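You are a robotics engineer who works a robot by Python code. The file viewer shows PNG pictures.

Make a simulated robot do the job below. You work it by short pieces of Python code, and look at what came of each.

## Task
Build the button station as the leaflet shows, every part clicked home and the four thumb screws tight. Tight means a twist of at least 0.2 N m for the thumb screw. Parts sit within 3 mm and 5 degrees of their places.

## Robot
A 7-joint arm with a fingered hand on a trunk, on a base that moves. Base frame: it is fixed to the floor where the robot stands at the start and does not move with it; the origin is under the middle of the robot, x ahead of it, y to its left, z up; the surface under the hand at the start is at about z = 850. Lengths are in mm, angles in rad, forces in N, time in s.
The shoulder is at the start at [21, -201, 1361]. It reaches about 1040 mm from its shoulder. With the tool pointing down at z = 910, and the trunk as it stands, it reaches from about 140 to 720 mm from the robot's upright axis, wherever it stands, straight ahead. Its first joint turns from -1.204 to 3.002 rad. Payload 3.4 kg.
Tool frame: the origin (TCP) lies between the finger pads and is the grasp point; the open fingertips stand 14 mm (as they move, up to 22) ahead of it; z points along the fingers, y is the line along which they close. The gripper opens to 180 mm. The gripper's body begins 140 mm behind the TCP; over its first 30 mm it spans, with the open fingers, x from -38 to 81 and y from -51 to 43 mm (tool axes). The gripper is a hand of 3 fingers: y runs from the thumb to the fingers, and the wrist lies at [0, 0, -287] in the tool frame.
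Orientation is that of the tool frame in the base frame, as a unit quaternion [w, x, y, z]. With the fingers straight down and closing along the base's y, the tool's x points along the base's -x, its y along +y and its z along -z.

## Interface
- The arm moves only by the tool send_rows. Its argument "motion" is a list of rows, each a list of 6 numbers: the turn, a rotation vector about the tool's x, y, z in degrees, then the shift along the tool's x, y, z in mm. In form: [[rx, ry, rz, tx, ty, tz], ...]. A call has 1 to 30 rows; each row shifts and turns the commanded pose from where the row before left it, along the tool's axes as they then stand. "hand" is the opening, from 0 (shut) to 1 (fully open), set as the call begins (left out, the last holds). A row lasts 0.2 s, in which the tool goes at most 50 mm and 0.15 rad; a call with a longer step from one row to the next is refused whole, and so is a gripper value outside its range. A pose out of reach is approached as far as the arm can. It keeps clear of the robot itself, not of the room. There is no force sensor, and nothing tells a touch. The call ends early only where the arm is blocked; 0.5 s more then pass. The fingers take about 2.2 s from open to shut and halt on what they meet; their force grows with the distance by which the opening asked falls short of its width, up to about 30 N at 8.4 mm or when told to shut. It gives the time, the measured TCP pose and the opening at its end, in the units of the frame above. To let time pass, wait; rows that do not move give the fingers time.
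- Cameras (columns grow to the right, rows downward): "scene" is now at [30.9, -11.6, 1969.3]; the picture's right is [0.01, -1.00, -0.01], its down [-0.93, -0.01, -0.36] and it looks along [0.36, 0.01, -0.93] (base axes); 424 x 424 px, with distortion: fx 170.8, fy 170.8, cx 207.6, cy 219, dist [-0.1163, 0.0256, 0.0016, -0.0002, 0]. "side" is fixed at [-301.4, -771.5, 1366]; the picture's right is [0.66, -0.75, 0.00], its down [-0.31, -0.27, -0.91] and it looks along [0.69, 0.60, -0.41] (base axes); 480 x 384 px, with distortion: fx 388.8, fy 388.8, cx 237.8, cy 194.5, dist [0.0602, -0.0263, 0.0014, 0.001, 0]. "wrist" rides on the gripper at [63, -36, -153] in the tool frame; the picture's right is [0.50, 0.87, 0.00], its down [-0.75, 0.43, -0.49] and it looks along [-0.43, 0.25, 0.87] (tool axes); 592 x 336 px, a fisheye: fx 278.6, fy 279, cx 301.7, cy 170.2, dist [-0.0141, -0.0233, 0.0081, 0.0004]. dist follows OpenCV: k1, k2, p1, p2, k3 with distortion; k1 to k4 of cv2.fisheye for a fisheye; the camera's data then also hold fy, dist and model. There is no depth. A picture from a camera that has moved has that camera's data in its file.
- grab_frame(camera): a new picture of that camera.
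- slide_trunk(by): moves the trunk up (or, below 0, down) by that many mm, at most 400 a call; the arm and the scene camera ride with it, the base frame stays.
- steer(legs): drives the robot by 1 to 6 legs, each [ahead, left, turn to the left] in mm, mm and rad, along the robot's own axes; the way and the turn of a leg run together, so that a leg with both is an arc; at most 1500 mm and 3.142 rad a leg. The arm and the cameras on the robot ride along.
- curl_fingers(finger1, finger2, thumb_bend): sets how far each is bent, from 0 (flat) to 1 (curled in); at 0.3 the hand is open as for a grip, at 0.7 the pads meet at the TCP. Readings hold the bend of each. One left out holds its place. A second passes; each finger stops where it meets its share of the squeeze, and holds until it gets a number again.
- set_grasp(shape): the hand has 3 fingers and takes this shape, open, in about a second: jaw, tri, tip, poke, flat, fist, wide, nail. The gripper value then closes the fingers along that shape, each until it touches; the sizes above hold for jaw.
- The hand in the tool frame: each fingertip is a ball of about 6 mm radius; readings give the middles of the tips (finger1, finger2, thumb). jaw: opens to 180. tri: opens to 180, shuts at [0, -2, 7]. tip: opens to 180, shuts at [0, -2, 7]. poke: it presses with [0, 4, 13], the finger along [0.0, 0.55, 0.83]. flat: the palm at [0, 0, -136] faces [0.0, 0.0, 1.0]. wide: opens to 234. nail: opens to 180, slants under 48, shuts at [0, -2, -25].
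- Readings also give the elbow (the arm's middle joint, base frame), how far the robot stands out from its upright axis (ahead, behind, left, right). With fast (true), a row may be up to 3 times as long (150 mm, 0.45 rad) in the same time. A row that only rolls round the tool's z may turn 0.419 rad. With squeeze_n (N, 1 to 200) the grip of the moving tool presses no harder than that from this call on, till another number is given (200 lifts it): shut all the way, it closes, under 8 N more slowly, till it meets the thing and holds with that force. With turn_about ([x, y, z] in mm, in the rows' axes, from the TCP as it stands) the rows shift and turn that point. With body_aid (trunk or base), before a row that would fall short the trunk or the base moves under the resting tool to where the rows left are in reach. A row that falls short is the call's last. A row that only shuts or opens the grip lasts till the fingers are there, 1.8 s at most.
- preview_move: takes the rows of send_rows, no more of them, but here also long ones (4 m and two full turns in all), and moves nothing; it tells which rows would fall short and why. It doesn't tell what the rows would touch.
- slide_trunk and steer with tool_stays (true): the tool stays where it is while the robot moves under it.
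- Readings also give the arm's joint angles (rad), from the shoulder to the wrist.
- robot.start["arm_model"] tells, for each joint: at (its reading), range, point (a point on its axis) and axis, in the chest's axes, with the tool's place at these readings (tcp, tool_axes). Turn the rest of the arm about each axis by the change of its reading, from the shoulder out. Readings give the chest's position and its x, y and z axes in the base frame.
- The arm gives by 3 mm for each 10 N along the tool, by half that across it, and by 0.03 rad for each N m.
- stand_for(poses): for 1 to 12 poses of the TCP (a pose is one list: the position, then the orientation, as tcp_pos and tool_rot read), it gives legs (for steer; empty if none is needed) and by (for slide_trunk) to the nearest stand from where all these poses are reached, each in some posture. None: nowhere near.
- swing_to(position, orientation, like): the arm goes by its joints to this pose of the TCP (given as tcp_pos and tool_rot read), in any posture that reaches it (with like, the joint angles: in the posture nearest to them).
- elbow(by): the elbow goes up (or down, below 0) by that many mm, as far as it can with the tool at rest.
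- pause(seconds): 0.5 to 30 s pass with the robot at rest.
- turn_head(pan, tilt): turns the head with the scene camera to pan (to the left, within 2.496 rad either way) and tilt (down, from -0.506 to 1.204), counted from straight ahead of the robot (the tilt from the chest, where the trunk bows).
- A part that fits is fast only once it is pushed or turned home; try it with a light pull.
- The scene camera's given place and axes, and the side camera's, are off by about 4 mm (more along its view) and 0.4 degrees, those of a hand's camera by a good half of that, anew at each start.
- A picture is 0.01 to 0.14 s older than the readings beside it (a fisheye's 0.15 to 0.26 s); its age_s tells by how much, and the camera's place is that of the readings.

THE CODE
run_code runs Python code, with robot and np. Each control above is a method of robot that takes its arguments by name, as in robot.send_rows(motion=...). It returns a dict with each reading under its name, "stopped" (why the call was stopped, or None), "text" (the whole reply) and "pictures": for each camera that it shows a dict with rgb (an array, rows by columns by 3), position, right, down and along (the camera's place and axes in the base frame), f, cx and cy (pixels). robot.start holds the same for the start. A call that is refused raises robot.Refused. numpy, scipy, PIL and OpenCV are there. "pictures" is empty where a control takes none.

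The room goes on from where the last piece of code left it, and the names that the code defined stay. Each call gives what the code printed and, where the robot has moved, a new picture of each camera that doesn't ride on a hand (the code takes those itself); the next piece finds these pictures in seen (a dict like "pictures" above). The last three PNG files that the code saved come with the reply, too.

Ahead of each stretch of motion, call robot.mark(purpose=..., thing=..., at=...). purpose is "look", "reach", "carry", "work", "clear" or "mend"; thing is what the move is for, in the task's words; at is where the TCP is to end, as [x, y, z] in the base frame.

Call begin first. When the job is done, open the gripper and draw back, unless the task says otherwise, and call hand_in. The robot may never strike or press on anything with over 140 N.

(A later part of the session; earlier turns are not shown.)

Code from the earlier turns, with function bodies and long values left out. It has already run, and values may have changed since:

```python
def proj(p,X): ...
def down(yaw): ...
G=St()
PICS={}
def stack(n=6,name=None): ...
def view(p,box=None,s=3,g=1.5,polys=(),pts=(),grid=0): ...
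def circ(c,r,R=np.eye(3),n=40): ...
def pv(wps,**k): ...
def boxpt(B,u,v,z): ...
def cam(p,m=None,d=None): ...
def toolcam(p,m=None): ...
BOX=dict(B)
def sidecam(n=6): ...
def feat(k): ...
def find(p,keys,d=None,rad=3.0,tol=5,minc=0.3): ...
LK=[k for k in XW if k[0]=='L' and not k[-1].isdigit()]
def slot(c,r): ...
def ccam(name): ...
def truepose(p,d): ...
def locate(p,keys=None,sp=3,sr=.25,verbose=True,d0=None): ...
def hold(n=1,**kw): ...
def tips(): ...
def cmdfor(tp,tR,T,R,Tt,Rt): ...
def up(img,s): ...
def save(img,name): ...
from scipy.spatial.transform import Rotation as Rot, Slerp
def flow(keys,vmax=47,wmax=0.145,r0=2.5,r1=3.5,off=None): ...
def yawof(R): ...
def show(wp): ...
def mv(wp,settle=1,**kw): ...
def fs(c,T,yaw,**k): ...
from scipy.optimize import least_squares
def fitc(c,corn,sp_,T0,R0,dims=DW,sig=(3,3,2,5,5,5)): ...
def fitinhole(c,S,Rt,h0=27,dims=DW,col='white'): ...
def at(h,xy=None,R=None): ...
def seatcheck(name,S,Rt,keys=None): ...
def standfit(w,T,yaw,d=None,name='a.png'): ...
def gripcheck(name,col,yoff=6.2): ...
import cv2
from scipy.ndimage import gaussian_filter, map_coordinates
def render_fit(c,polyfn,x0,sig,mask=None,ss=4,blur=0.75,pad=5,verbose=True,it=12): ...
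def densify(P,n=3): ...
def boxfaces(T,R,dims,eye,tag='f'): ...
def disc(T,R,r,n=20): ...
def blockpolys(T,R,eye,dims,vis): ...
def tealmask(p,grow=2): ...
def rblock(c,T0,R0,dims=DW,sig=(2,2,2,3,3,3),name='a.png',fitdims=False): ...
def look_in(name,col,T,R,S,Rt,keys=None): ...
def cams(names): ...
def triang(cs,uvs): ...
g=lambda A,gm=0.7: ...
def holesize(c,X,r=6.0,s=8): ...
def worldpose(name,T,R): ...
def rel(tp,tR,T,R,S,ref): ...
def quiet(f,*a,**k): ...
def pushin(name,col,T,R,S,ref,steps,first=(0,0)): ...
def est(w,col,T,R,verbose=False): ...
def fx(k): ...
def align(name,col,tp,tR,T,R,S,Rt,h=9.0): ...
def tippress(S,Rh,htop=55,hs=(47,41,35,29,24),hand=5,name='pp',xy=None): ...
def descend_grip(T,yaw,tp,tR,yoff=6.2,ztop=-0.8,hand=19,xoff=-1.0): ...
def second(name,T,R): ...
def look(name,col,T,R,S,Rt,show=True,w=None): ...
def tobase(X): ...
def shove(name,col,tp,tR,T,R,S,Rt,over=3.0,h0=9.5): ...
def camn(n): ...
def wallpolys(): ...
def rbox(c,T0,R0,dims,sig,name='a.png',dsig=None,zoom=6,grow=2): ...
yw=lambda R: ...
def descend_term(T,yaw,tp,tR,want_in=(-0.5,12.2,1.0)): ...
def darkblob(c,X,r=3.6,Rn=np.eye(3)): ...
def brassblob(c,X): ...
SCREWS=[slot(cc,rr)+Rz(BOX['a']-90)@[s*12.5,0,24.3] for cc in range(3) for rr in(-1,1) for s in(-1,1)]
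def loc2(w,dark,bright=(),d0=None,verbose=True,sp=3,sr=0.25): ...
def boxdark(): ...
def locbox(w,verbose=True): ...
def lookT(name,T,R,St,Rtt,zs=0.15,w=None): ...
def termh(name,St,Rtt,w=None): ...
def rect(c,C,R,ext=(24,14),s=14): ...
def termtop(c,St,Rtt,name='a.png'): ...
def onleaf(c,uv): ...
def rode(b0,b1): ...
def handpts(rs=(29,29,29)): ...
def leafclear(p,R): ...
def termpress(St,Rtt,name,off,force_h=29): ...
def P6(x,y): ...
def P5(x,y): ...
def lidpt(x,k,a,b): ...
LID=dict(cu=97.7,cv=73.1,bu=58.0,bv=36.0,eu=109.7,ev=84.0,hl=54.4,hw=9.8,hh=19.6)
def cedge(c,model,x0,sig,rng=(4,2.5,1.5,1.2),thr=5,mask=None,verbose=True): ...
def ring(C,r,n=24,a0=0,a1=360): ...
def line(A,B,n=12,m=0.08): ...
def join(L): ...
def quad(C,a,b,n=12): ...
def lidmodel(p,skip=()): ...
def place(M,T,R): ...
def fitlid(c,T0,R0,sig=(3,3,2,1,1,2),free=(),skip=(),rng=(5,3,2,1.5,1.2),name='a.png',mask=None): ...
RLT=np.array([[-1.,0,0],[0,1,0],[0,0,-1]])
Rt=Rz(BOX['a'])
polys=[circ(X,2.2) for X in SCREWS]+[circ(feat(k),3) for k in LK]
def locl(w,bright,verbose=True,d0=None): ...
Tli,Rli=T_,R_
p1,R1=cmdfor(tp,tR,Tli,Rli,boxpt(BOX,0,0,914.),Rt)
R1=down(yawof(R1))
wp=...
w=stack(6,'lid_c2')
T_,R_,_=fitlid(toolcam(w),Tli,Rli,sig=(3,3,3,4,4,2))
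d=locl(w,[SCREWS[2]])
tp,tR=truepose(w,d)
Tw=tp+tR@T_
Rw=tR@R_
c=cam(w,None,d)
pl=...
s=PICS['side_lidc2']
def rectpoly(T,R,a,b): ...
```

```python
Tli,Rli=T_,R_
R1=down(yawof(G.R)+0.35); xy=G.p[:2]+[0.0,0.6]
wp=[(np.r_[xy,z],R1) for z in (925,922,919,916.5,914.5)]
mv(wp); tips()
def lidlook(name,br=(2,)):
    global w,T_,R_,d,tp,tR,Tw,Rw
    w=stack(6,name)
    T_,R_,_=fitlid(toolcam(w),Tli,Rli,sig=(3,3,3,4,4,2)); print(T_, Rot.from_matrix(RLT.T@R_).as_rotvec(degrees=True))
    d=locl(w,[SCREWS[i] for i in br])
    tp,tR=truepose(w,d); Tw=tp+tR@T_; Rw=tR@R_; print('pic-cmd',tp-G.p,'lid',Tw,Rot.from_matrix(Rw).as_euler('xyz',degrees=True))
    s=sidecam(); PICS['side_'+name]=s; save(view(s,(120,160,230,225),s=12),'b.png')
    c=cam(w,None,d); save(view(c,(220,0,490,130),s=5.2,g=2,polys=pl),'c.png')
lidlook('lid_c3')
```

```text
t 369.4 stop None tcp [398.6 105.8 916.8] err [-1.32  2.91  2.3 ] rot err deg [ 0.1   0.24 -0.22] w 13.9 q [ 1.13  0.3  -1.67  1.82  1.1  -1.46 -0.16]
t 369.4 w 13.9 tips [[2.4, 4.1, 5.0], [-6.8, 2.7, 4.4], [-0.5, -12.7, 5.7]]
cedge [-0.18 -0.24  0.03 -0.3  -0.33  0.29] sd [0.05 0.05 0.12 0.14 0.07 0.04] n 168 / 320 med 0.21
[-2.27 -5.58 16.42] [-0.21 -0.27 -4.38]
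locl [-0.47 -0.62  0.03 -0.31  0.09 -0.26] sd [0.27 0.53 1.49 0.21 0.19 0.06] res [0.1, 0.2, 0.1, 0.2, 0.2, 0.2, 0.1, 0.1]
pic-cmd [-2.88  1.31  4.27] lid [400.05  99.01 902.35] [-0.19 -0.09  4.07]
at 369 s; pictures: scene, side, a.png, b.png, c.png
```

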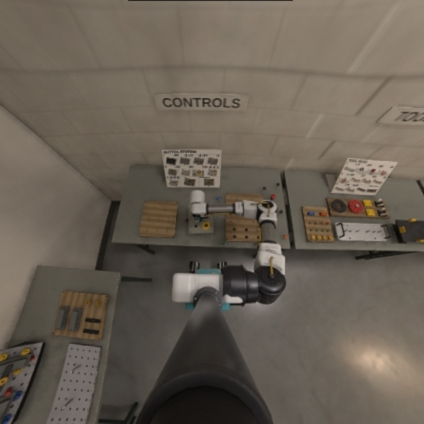

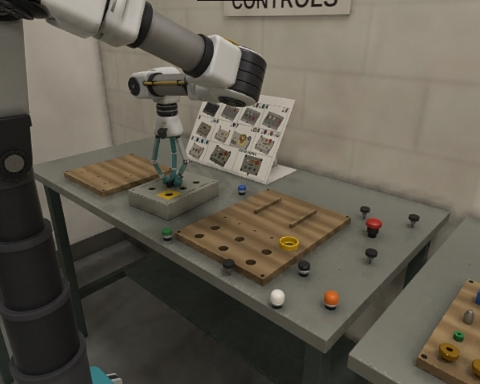

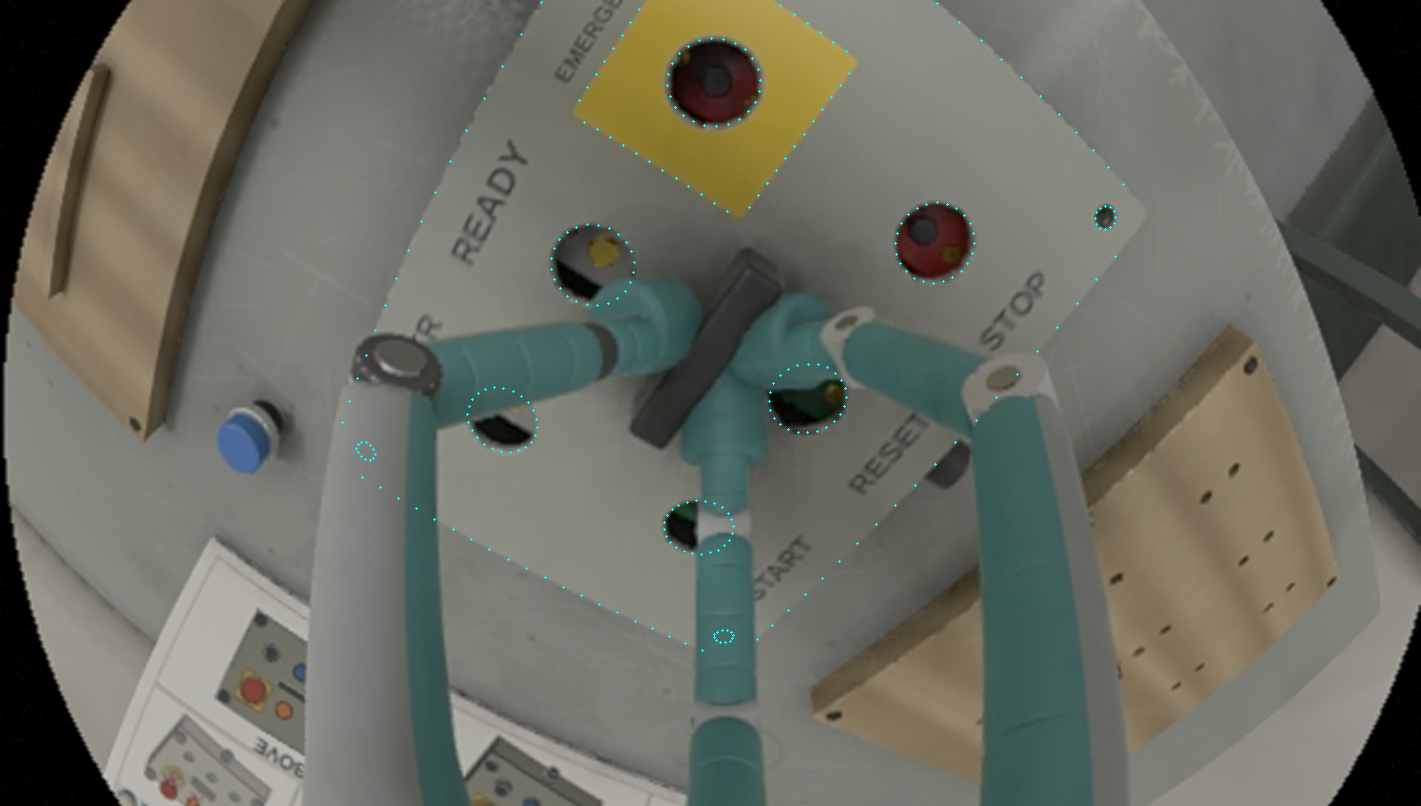

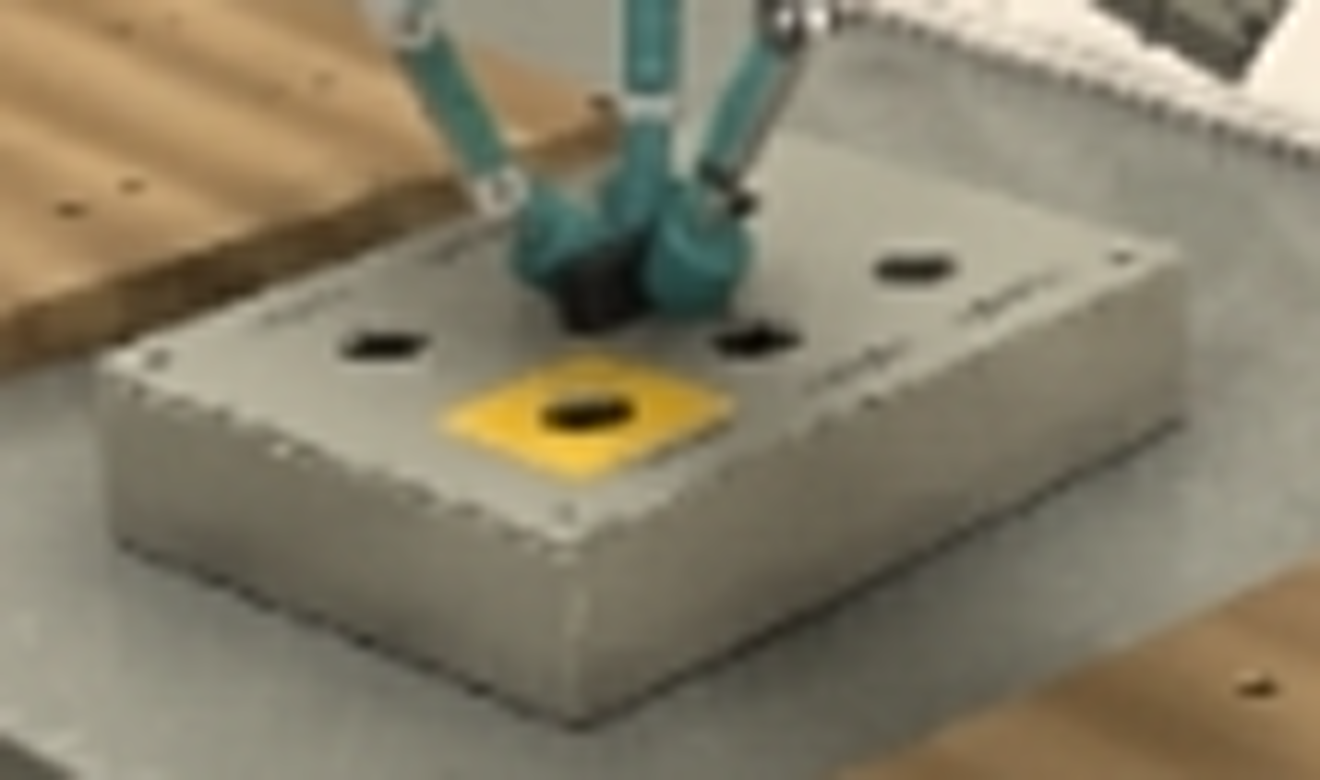

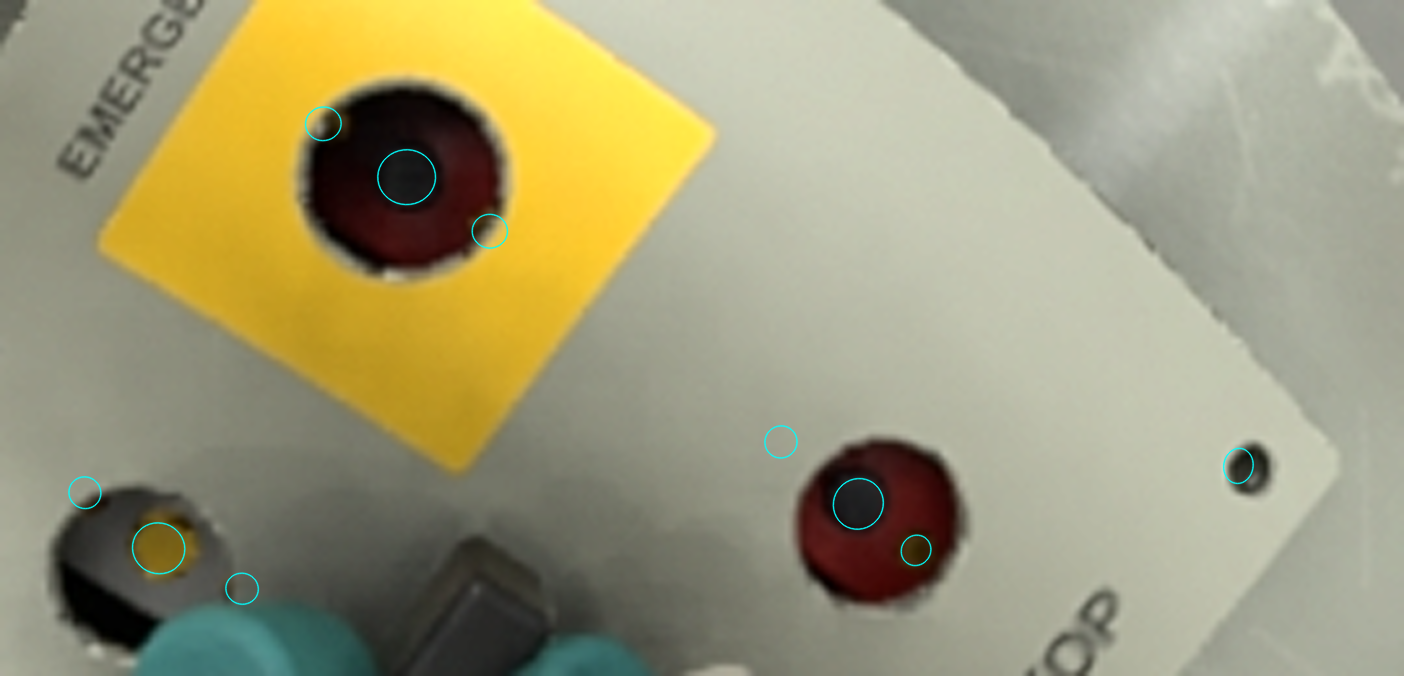

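```python
robot.mark(purpose='work',thing='lid',at=[400,103,912])
wp=[(np.r_[G.p[:2],z],G.R.copy()) for z in (912,909.5,907.5)]
mv(wp); tips()
lidlook('lid_c4')
a=PICS['side_lid_c3']['rgb'].astype(float); b=PICS['side_lid_c4']['rgb'].astype(float)
save(np.clip(128+3*up((b-a)[160:225,120:230].astype(np.float32),12),0,255).astype(np.uint8),'c.png')
```

```text
t 370.3 stop None tcp [397.8 106.7 915.5] err [-2.12  3.81  8.  ] rot err deg [ 0.22  0.13 -0.22] w 14.4 q [ 1.12  0.3  -1.67  1.81  1.1  -1.45 -0.16]
t 370.3 w 14.4 tips [[0.5, 4.0, 5.6], [-5.8, 2.0, 3.0], [-0.5, -12.7, 5.7]]
cedge [-0.02 -0.19 -0.57 -0.48 -0.2   0.19] sd [0.05 0.06 0.11 0.13 0.07 0.05] n 165 / 320 med 0.23
[-2.11 -5.53 15.82] [-0.38 -0.13 -4.48]
locl [-0.85 -1.5   2.42 -0.18  0.15 -0.2 ] sd [0.28 0.5  1.37 0.19 0.19 0.06] res [0.1, 0.2, 0.1, 0.2, 0.0, 0.3, 0.1, 0.1]
pic-cmd [-2.65  1.1  10.77] lid [400.17  98.9  902.43] [-0.13 -0.12  4.08]
at 370 s; pictures: scene, side, a.png, b.png, c.png
```

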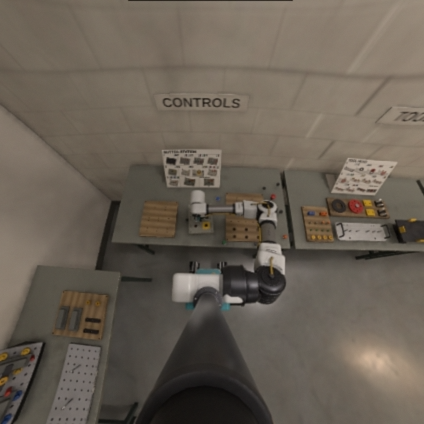

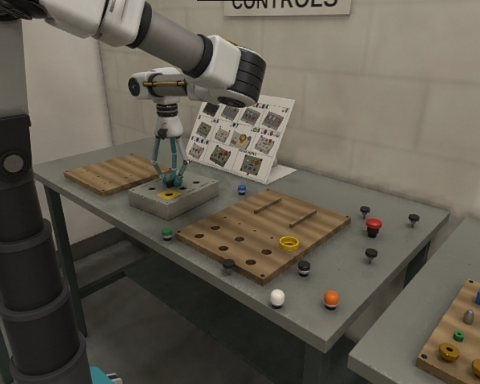

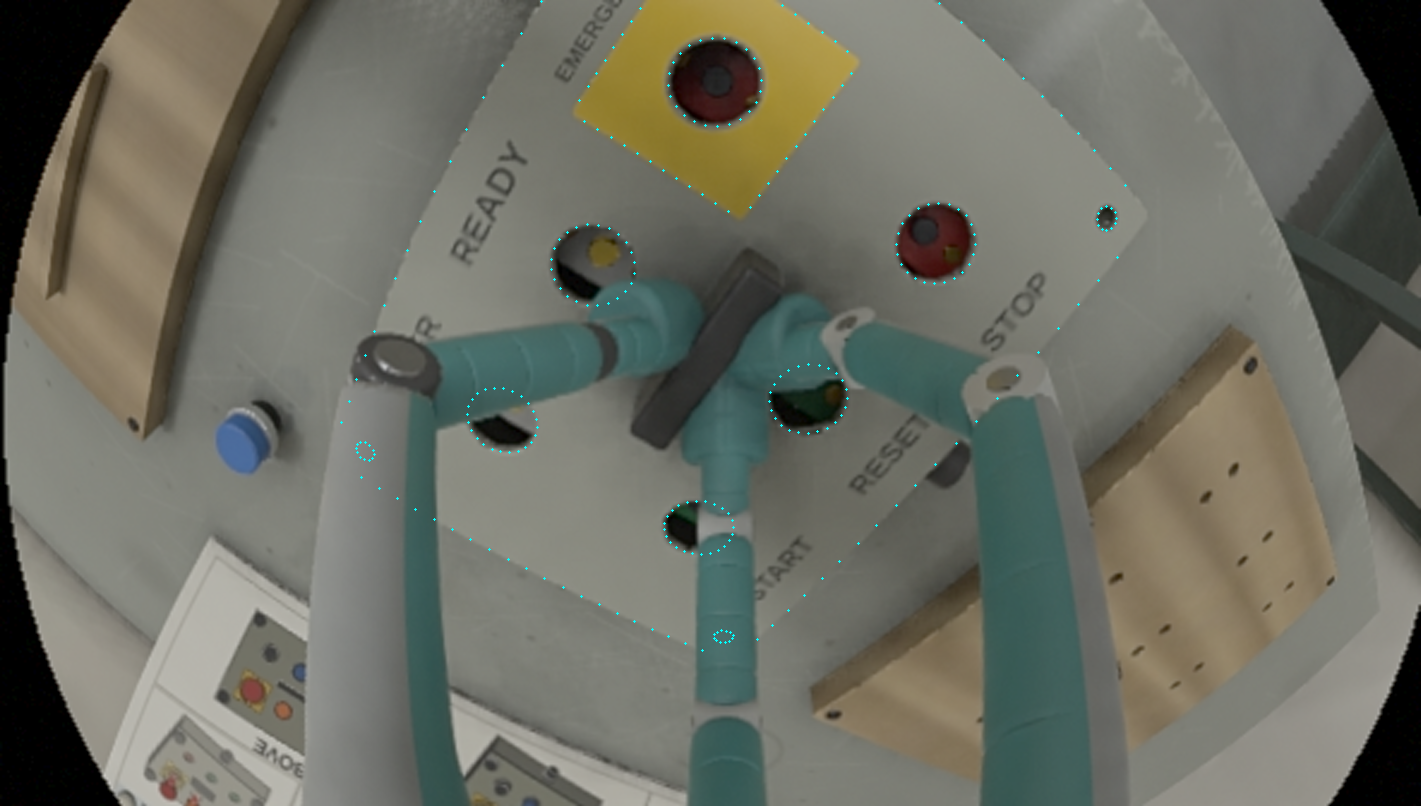

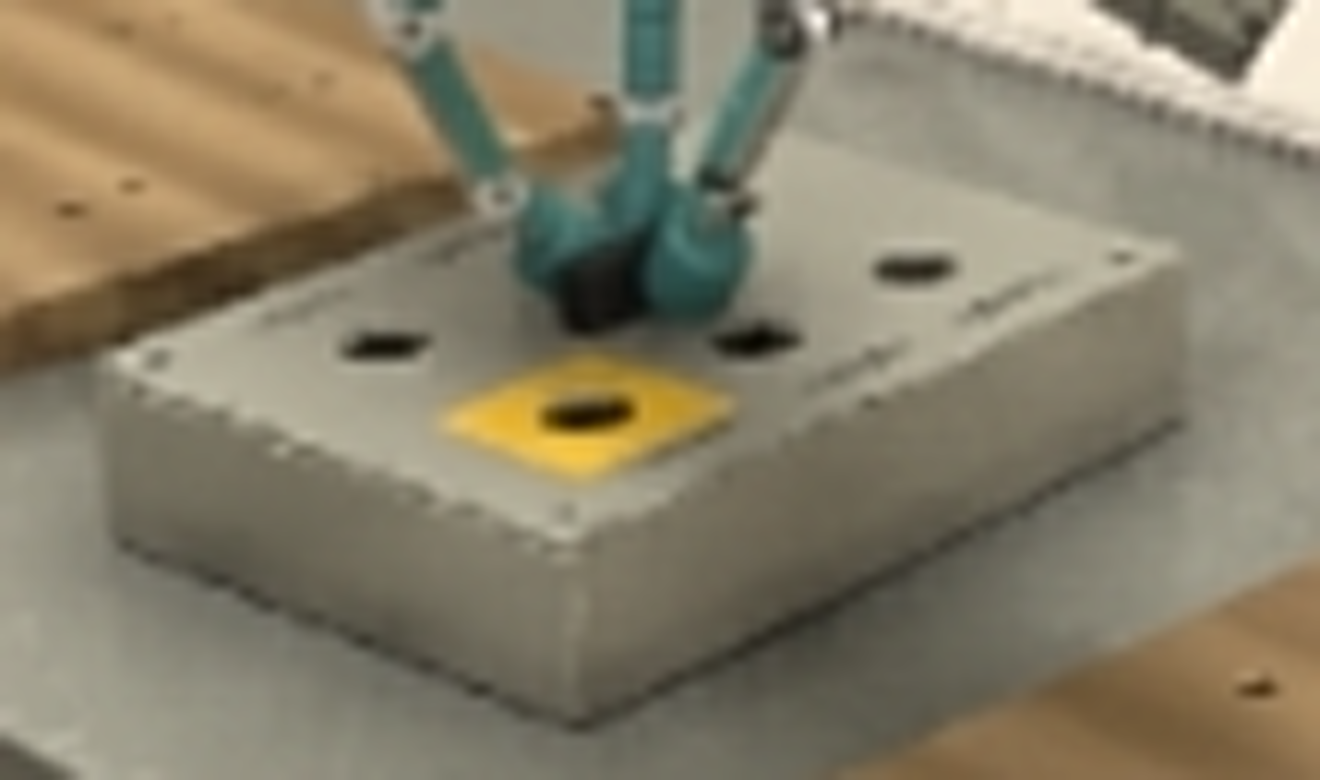

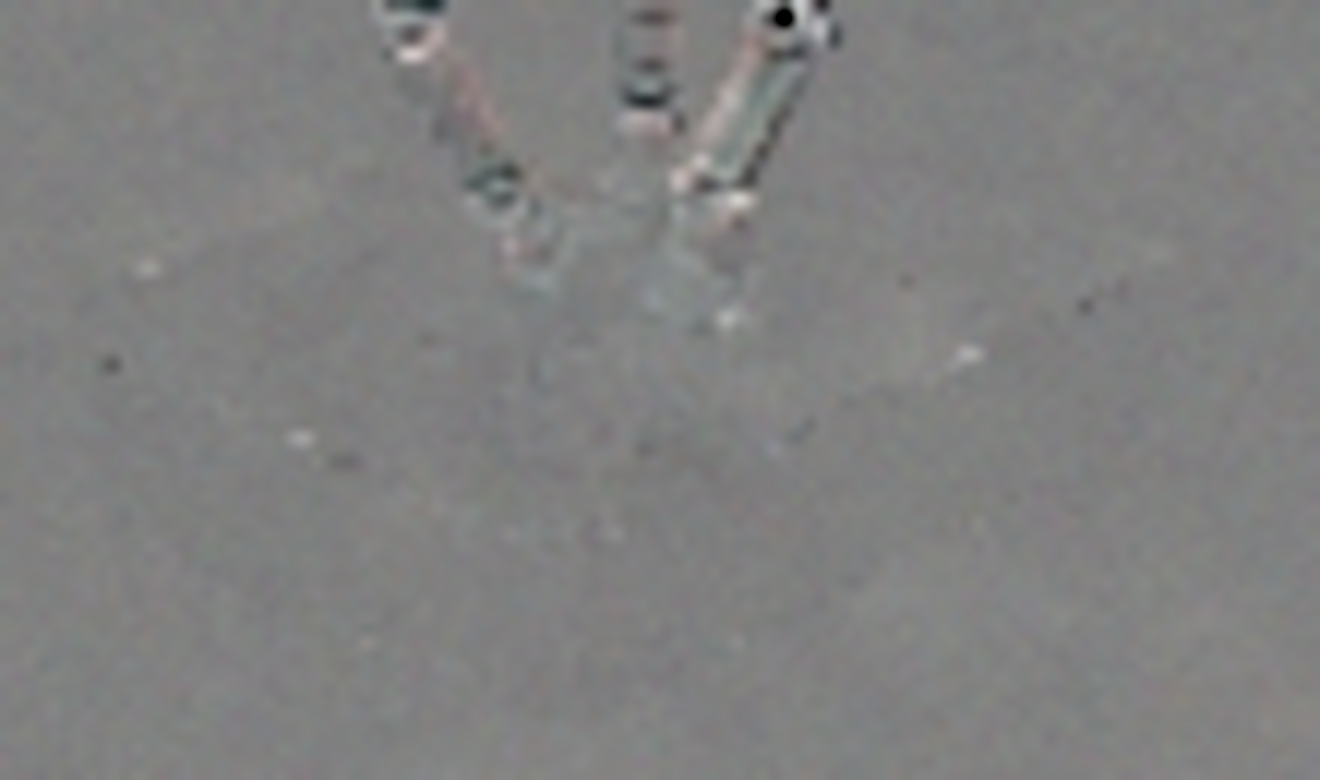

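```python
for n,k in (('a.png','leafA'),('b.png','leafB')):
    save(view(PICS[k],s=2.4,g=1.1),n)
s=sidecam(24); PICS['side_lid24']=s
save(view(s,(122,178,226,222),s=13,g=1.2),'c.png')
```

```text
at 370 s; pictures: a.png, b.png, c.png
```

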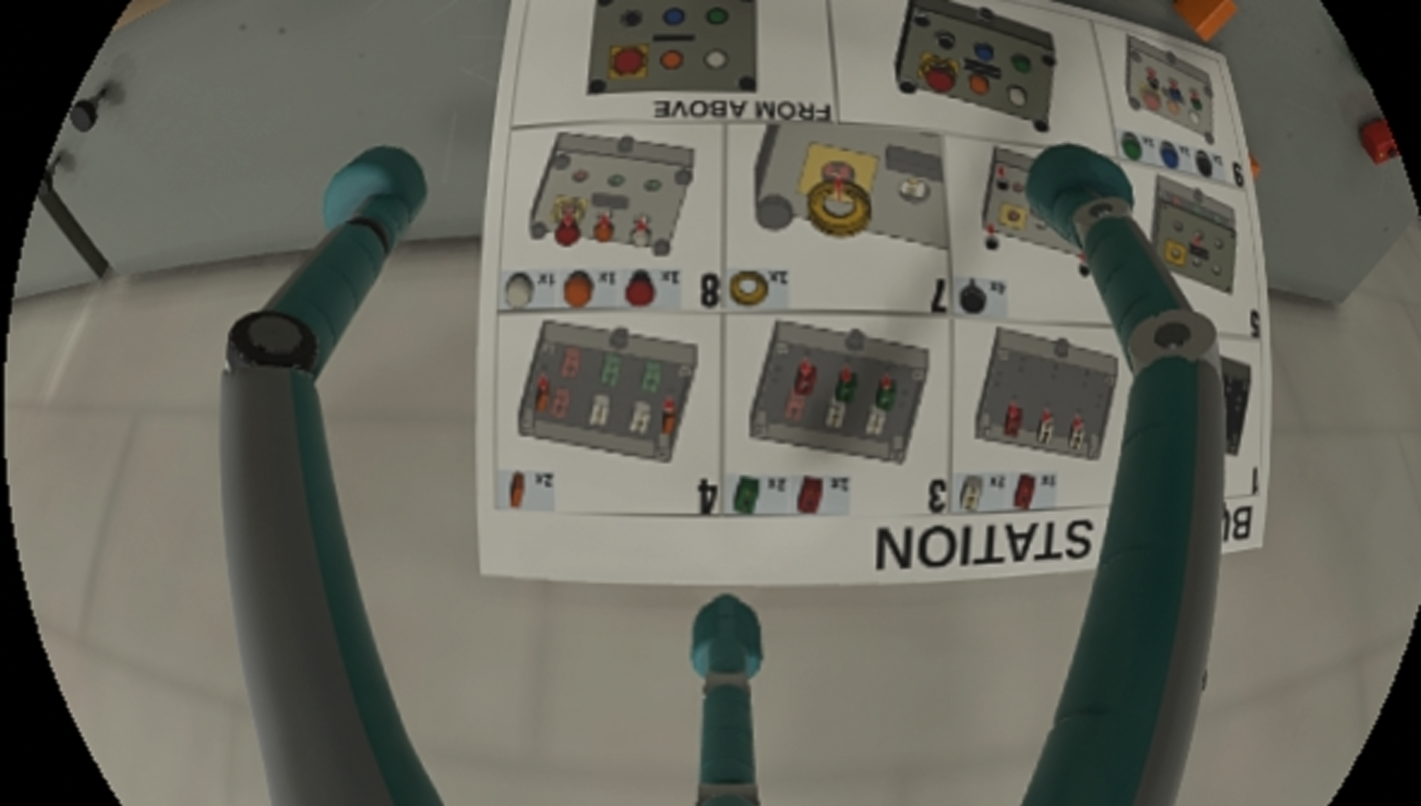

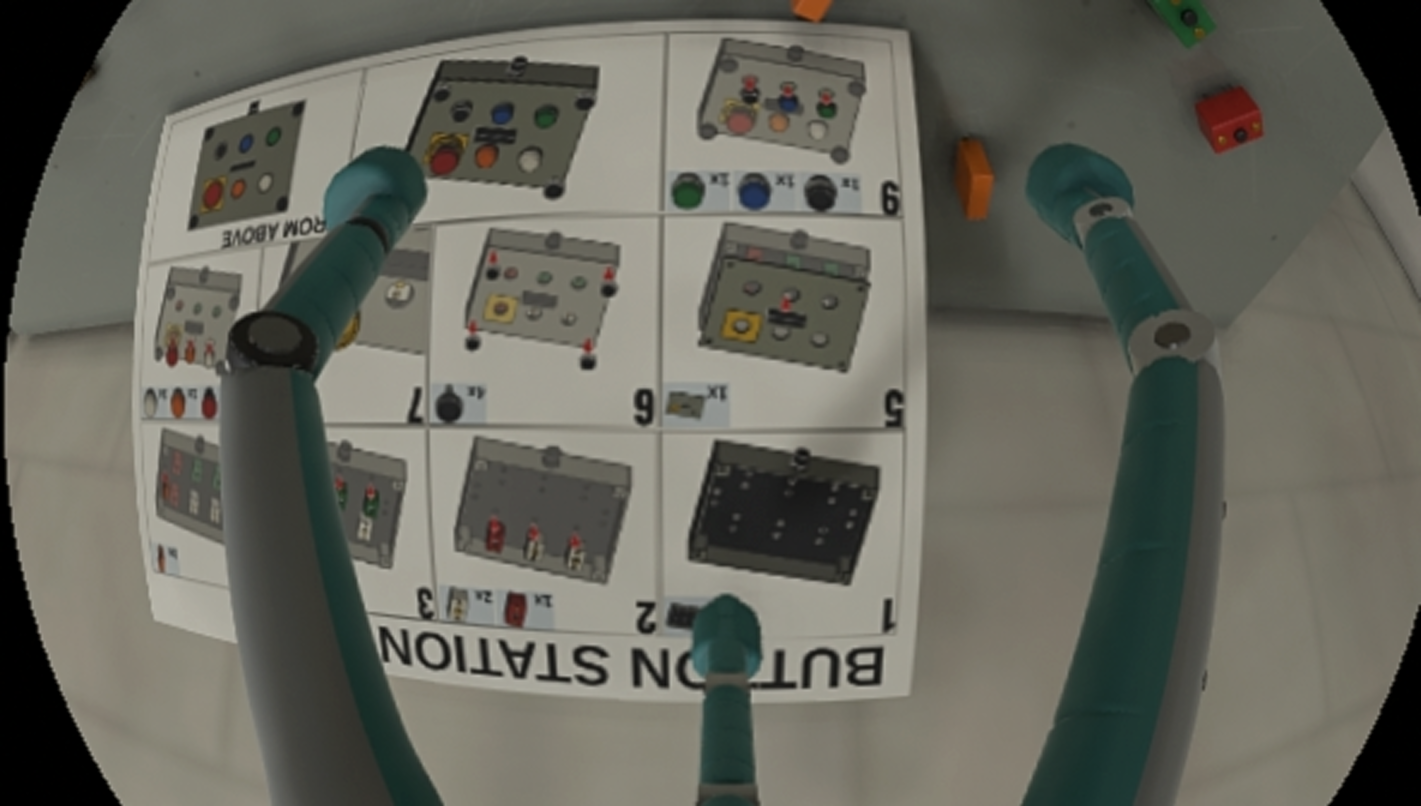

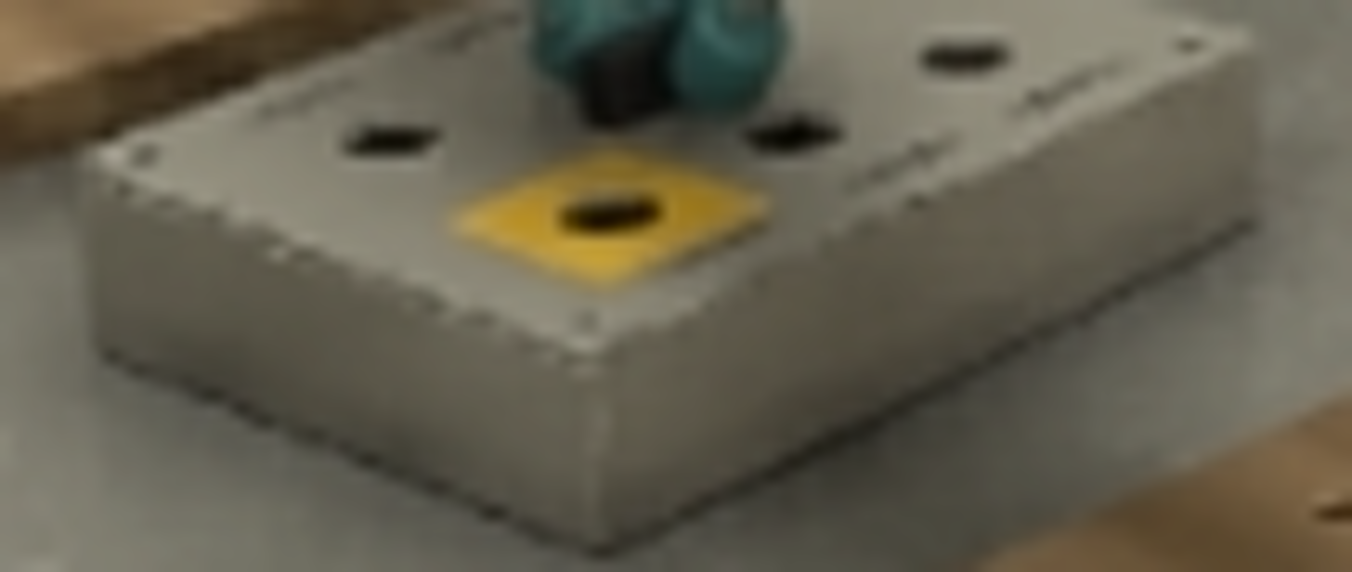

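```python
s=PICS['side_lid24']
SC0=[(225,-275),(466,-499),(665,-390),(712,-508)]
ims=[]
for xy in SC0:
    uv=proj(s,np.r_[xy,872.])[0]; ims.append(view(s,(uv[0]-12,uv[1]-14,uv[0]-12+24.01,uv[1]-14+28.01),s=14,g=1.3,polys=[circ(np.r_[xy,885],12),np.array([np.r_[xy,852.4],np.r_[xy,885]])])[:392,:336])
save(np.hstack(ims),'a.png')
ims=[]
for k in ['way1','lid_hover','lid_grip2','lid_up','o2_c0','o2_done','o2_up']:
    p=PICS[k]; c=cam(p,None,np.array([-0.5,-0.5,2,0,0,-0.2]))
    for xy in SC0:
        uv=proj(c,np.r_[xy,872.])[0]; dist=np.linalg.norm(np.r_[xy,872.]-c['position'])
        if 25<uv[0]<567 and 25<uv[1]<311 and dist<520:
            x0,y0=int(uv[0]-22),int(uv[1]-22)
            im=view(c,(x0,y0,x0+44,y0+44),s=8,g=1.6,polys=[circ(np.r_[xy,885],12),np.array([np.r_[xy,852.4],np.r_[xy,885]])]); cv2.putText(im,k+str(xy),(2,14),0,.5,(255,255,0),1); ims.append(im)
print(len(ims))
while len(ims)%4: ims.append(ims[0]*0)
save(np.vstack([np.hstack(ims[i:i+4]) for i in range(0,len(ims),4)]),'b.png')
```

```text
6
at 370 s; pictures: a.png, b.png
```

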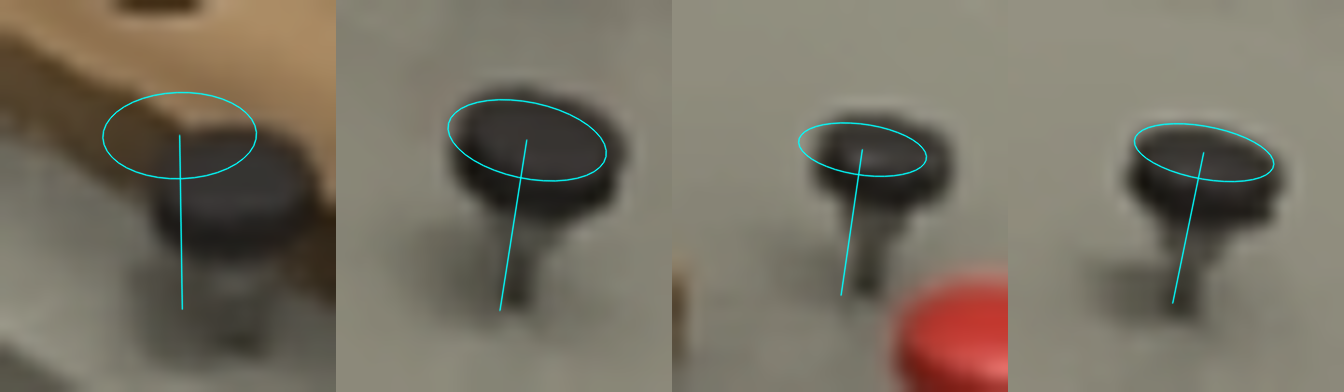

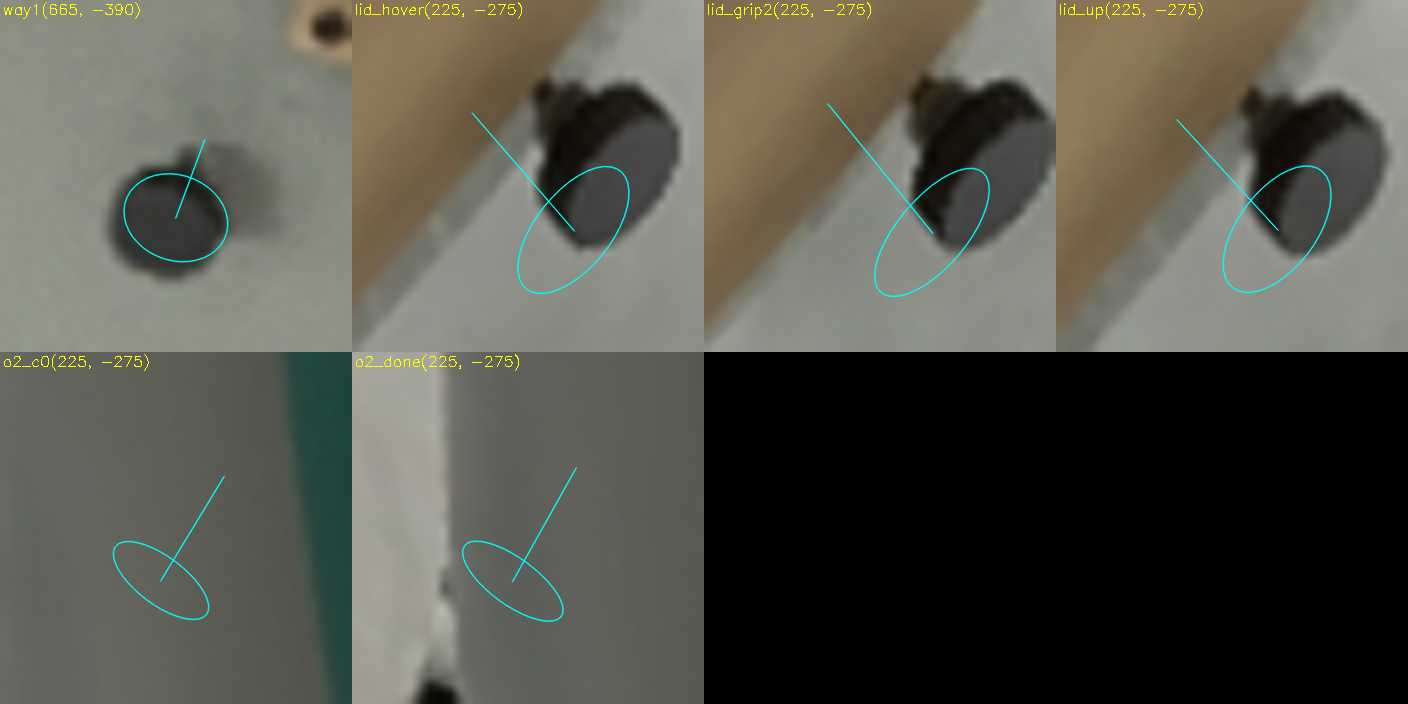

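```python
def revpolys(c,T,R,segs,n=36):
    """segs: (z0,r0,z1,r1,sidelabel,toplabel) from bottom to top, body axis R[:,2] through T; 2D polygons in painting order"""
    out=[]
    for z0,r0,z1,r1,ls,lt in segs:
        a=proj(c,disc(T+R[:,2]*z0,R,r0,n)); b=proj(c,disc(T+R[:,2]*z1,R,r1,n))
        P=np.vstack([a,b]); hidx=cv2.convexHull(P.astype(np.float32),returnPoints=False).ravel()
        out.append((ls,P[hidx]))
        if lt is not None: out.append((lt,b))
    return out
def mfit(views,x0,sig,step=None,ss=5,blur=0.7,pad=4,it=14,verbose=True,name=None,zoom=8):
    """views: list of (cam, fn(x)->2D polys, mask or None)"""
    x=np.array(x0,float); x0=x.copy(); sig=np.array(sig,float); step=np.minimum(sig,0.5) if step is None else np.array(step,float); fr=np.where(sig>0)[0]
    for k in range(it):
        if k in (0,3,7):
            V=[]
            for c,fn,mask in views:
                uv=np.vstack([P for l,P in fn(x)]); a=np.maximum(np.floor(uv.min(0)-pad-2).astype(int),0); b=np.minimum(np.ceil(uv.max(0)+pad+2).astype(int),c['rgb'].shape[1::-1])
                I=c['rgb'][a[1]:b[1],a[0]:b[0]].astype(float); M=np.ones(I.shape[:2],bool) if mask is None else ~mask[a[1]:b[1],a[0]:b[0]]
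                V.append((fn,a,I,M,sorted(set(l for l,P in fn(x)))))
        A=np.diag(1/sig[fr]**2); g=-(x-x0)[fr]/sig[fr]**2; outs=[]
        for fn,a,I,M,labs in V:
            H,W=I.shape[:2]
            def cover(y):
                L=np.zeros((H*ss,W*ss),np.uint8)
                for l,P in fn(y):
                    q=(P-a+0.5)*ss-0.5; m=q.mean(0); rr=np.linalg.norm(q-m,axis=1,keepdims=True); q=m+(q-m)*np.maximum(rr-0.45,0)/(rr+1e-9)
                    cv2.fillPoly(L,[np.round(q*16).astype(np.int32)],labs.index(l)+1 if l!='bg' else 0,shift=4)
                return np.stack([gaussian_filter((L==j).astype(np.float32).reshape(H,ss,W,ss).mean((1,3)),blur) for j in range(len(labs)+1)])
            C=cover(x); cols=[]
            for q in C:
                wgt=((q>0.93)&M)*1.0+((q>0.6)&M)*0.02+q*1e-4*M; s_=2.5
                cols.append(np.stack([(gaussian_filter(I[...,j]*wgt,s_)+1e-3*gaussian_filter(I[...,j]*wgt,4*s_))/(gaussian_filter(wgt,s_)+1e-3*gaussian_filter(wgt,4*s_)+1e-12) for j in range(3)],-1))
            cols=np.array(cols); mod=lambda C:(C[...,None]*cols).sum(0); m0=mod(C)
            r=I-m0; sd=2+0.06*m0.mean(-1,keepdims=True); wt=(M[...,None]/sd)/np.sqrt(1+((r/sd)**2).mean(-1,keepdims=True)/4)
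            E=np.eye(len(x)); J=np.stack([((mod(cover(x+step[i]*E[i]))-mod(cover(x-step[i]*E[i])))/(2*step[i])*wt).ravel() for i in fr],1)/6
            A=A+J.T@J; g=g+J.T@((r*wt).ravel()/6); outs.append((I,m0,M))
        dx=np.linalg.solve(A,g); x[fr]+=dx*1.2
        if k>3 and np.abs(dx/step[fr]).max()<0.04: break
    if verbose: print('mfit',x.round(2),'sd',np.sqrt(np.diag(np.linalg.inv(A))).round(2),'it',k)
    if name:
        gm=lambda A:255*(np.clip(A,0,255)/255)**0.55; Hh=max(o[0].shape[0] for o in outs)
        rows=[np.hstack([np.pad(f(*o),((0,Hh-o[0].shape[0]),(0,1),(0,0))) for o in outs]) for f in (lambda I,m,M:gm(I),lambda I,m,M:gm(m)*M[...,None],lambda I,m,M:128+4*(I-m)*M[...,None])]
        im=np.vstack(rows); z=min(zoom,1500/im.shape[1],1100/im.shape[0]); save(np.clip(cv2.resize(im.astype(np.float32),None,fx=z,fy=z,interpolation=cv2.INTER_CUBIC),0,255).astype(np.uint8),name)
    return x
ZT=852.4
def screwsegs(L,rh,hh,rn,hn,rs): return [(0,rs,L-hh-hn,rs,'s',None),(L-hh-hn,rn,L-hh,rn,'n',None),(L-hh,rh,L,rh,'h','t')]
d0=np.array([-0.5,-0.5,2,0,0,-0.2])
cw={k:cam(PICS[k],None,d0) for k in ('lid_hover','lid_grip2','lid_up')}; cw['way1']=ccam('way1')
X,e=triang([cw['lid_up'],cw['lid_grip2'],s],[np.array([521.7,193.8])+[0.8,0],np.array([1178/2.2,484/2.2]),proj(s,np.r_[225,-275,872.])[0]+[-12+235/14,-14+178/14]]); print(X,e)
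I3=np.eye(3)
x0=[X[0],X[1],469,-500,673,-394,708,-508, 33,13,8,6,7,3]
def fn(c,i): return lambda x:revpolys(c,np.array([x[2*i],x[2*i+1],ZT]),I3,screwsegs(*x[8:]))
views=[(s,fn(s,i),None) for i in range(4)]+[(cw[k],fn(cw[k],0),None) for k in ('lid_hover','lid_grip2','lid_up')]+[(cw['way1'],fn(cw['way1'],2),None)]
xs=mfit(views,x0,[8]*8+[2,2,2,2,3,1],name='a.png',it=20)
```

```text
[ 222.66 -287.83  884.64] 1.2716456369641094
mfit [ 221.35 -286.45  467.61 -500.32  667.97 -393.38  707.53 -510.19   34.25   12.61    9.33    5.9    10.8     3.42] sd [0.27 0.1  0.57 0.31 0.28 0.19 0.76 0.36 0.19 0.09 0.24 0.27 0.52 0.28] it 19
at 370 s; pictures: a.png
```

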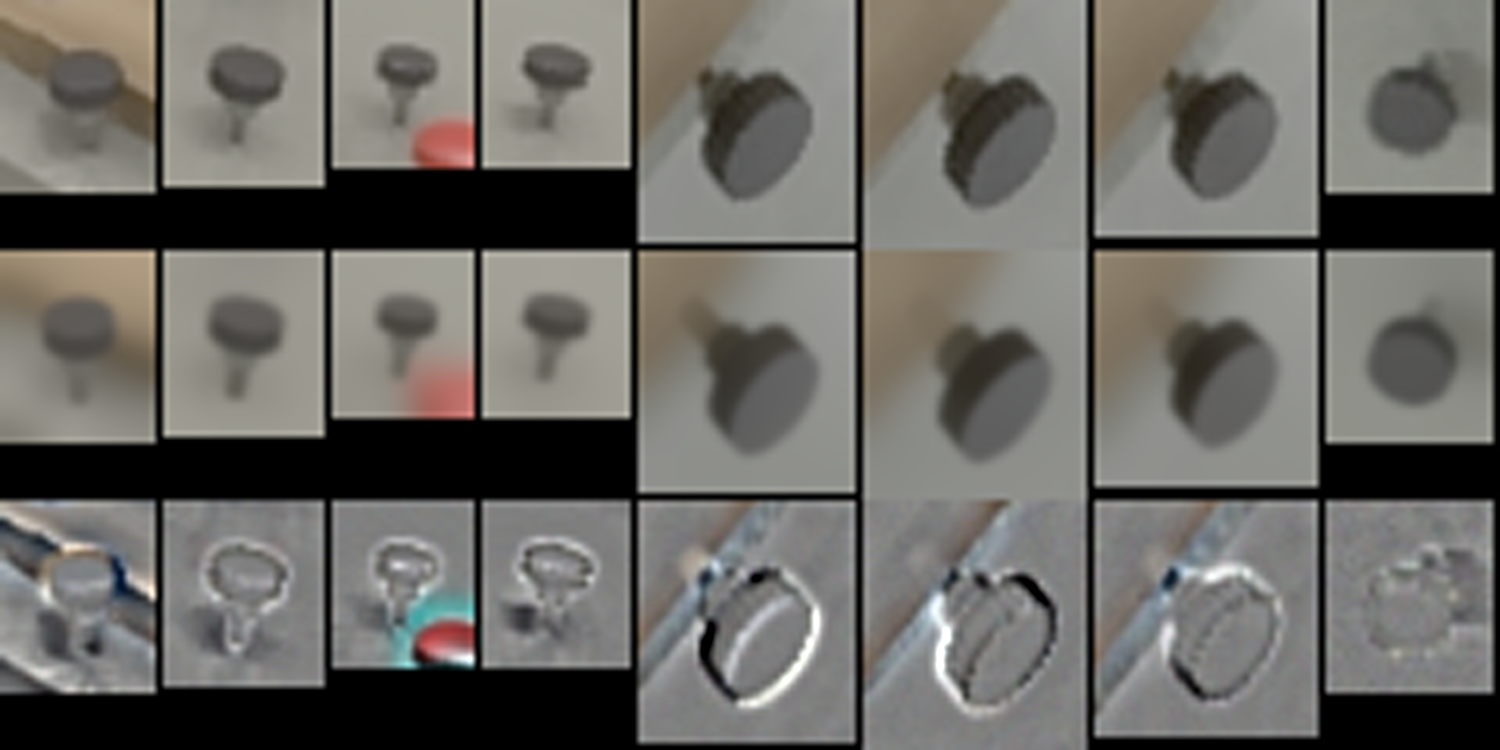

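```python
SCR=[np.array(xs[2*i:2*i+2]) for i in range(4)]; SD=[34.25,12.6,9.3,5.9,10.5,3.0]
robot.mark(purpose='clear',thing='lid',at=[400,103,950])
mv([(np.r_[G.p[:2],z],G.R.copy()) for z in (911.5,915)],settle=0)
hold(1,hand=36/180,squeeze_n=20); tips()
y0=yawof(G.R); y1=95
p1=np.r_[SCR[0]+[1.5,-1],914.]
keys=[(G.p.copy(),G.R.copy()),(G.p+[0,0,28],G.R.copy()),(np.array([375,30,955.]),down(y0+18)),(np.array([255,-235,938.]),down(y1-12)),(p1+[0,0,8],down(y1)),(p1,down(y1))]
wp=flow(keys,vmax=44,wmax=0.14); show(wp); pv(wp,v=50,w=0.15)
```

```text
t 371.0 stop None tcp [397.7 106.5 915.8] err [-2.22  3.61  0.8 ] rot err deg [-0.01  0.11 -0.22] w 14.2 q [ 1.13  0.3  -1.67  1.81  1.1  -1.46 -0.16]
t 372.2 w 36.4 tips [[20.6, 11.7, 6.5], [-20.0, 10.8, 7.1], [-0.8, -24.0, 7.2]]
[400. 103. 924.] 8.9 0.0
[399.  99. 947.] 9.9 0.0
[389.  70. 953.] 17.3 0.0
[378.  38. 955.] 25.0 0.0
[365.   4. 955.] 32.8 0.0
[350. -32. 953.] 40.5 0.0
[334. -69. 952.] 48.3 0.0
[ 317. -106.  949.] 56.0 0.0
[ 300. -144.  947.] 63.8 0.0
[ 282. -181.  944.] 71.5 0.0
[ 264. -218.  940.] 79.3 0.0
[ 245. -252.  935.] 86.8 0.0
[ 230. -276.  929.] 92.3 0.0
[ 223. -287.  920.] 95.0 0.0
[ 223. -287.  914.] 95.0 0.0
15 every row is in reach
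fingertips at the last pose, as now bent (base frame): [[211.0, -306.0, 908.0], [207.0, -266.0, 908.0], [245.0, -283.0, 908.0]]
at 372 s; pictures: scene, side
```

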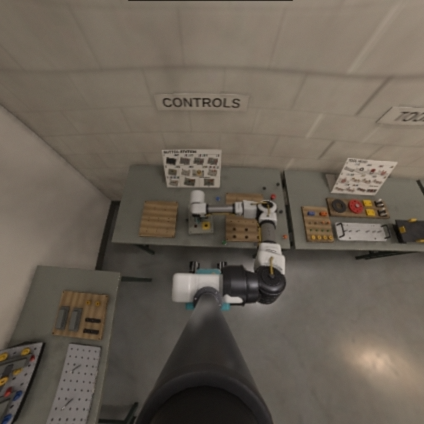

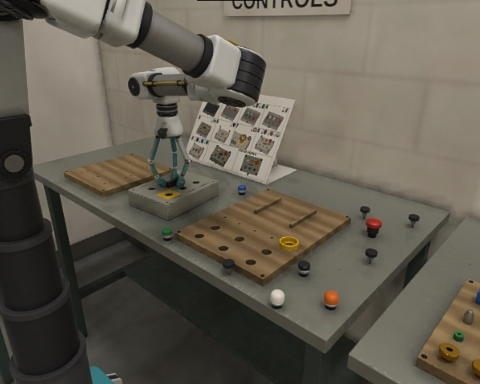

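```python
robot.mark(purpose='reach',thing='thumb screw',at=[222,-287,889])
mv(wp); tips()
w=stack(6,'s1_hover'); save(view(w,s=2.4),'a.png')
s=sidecam(12); PICS['side_s1_hover']=s; save(view(s,(185,200,275,290),s=10),'b.png')
```

```text
t 375.9 stop None tcp [ 220.3 -285.1  915.3] err [-2.55  2.35  1.3 ] rot err deg [-0.16 -0.01 -0.06] w 36.6 q [ 1.15  1.44 -2.01  2.45  0.81 -1.12 -2.02]
t 375.9 w 36.6 tips [[20.6, 11.7, 6.5], [-20.8, 11.7, 6.9], [-0.8, -24.0, 7.2]]
at 376 s; pictures: scene, side, a.png, b.png
```

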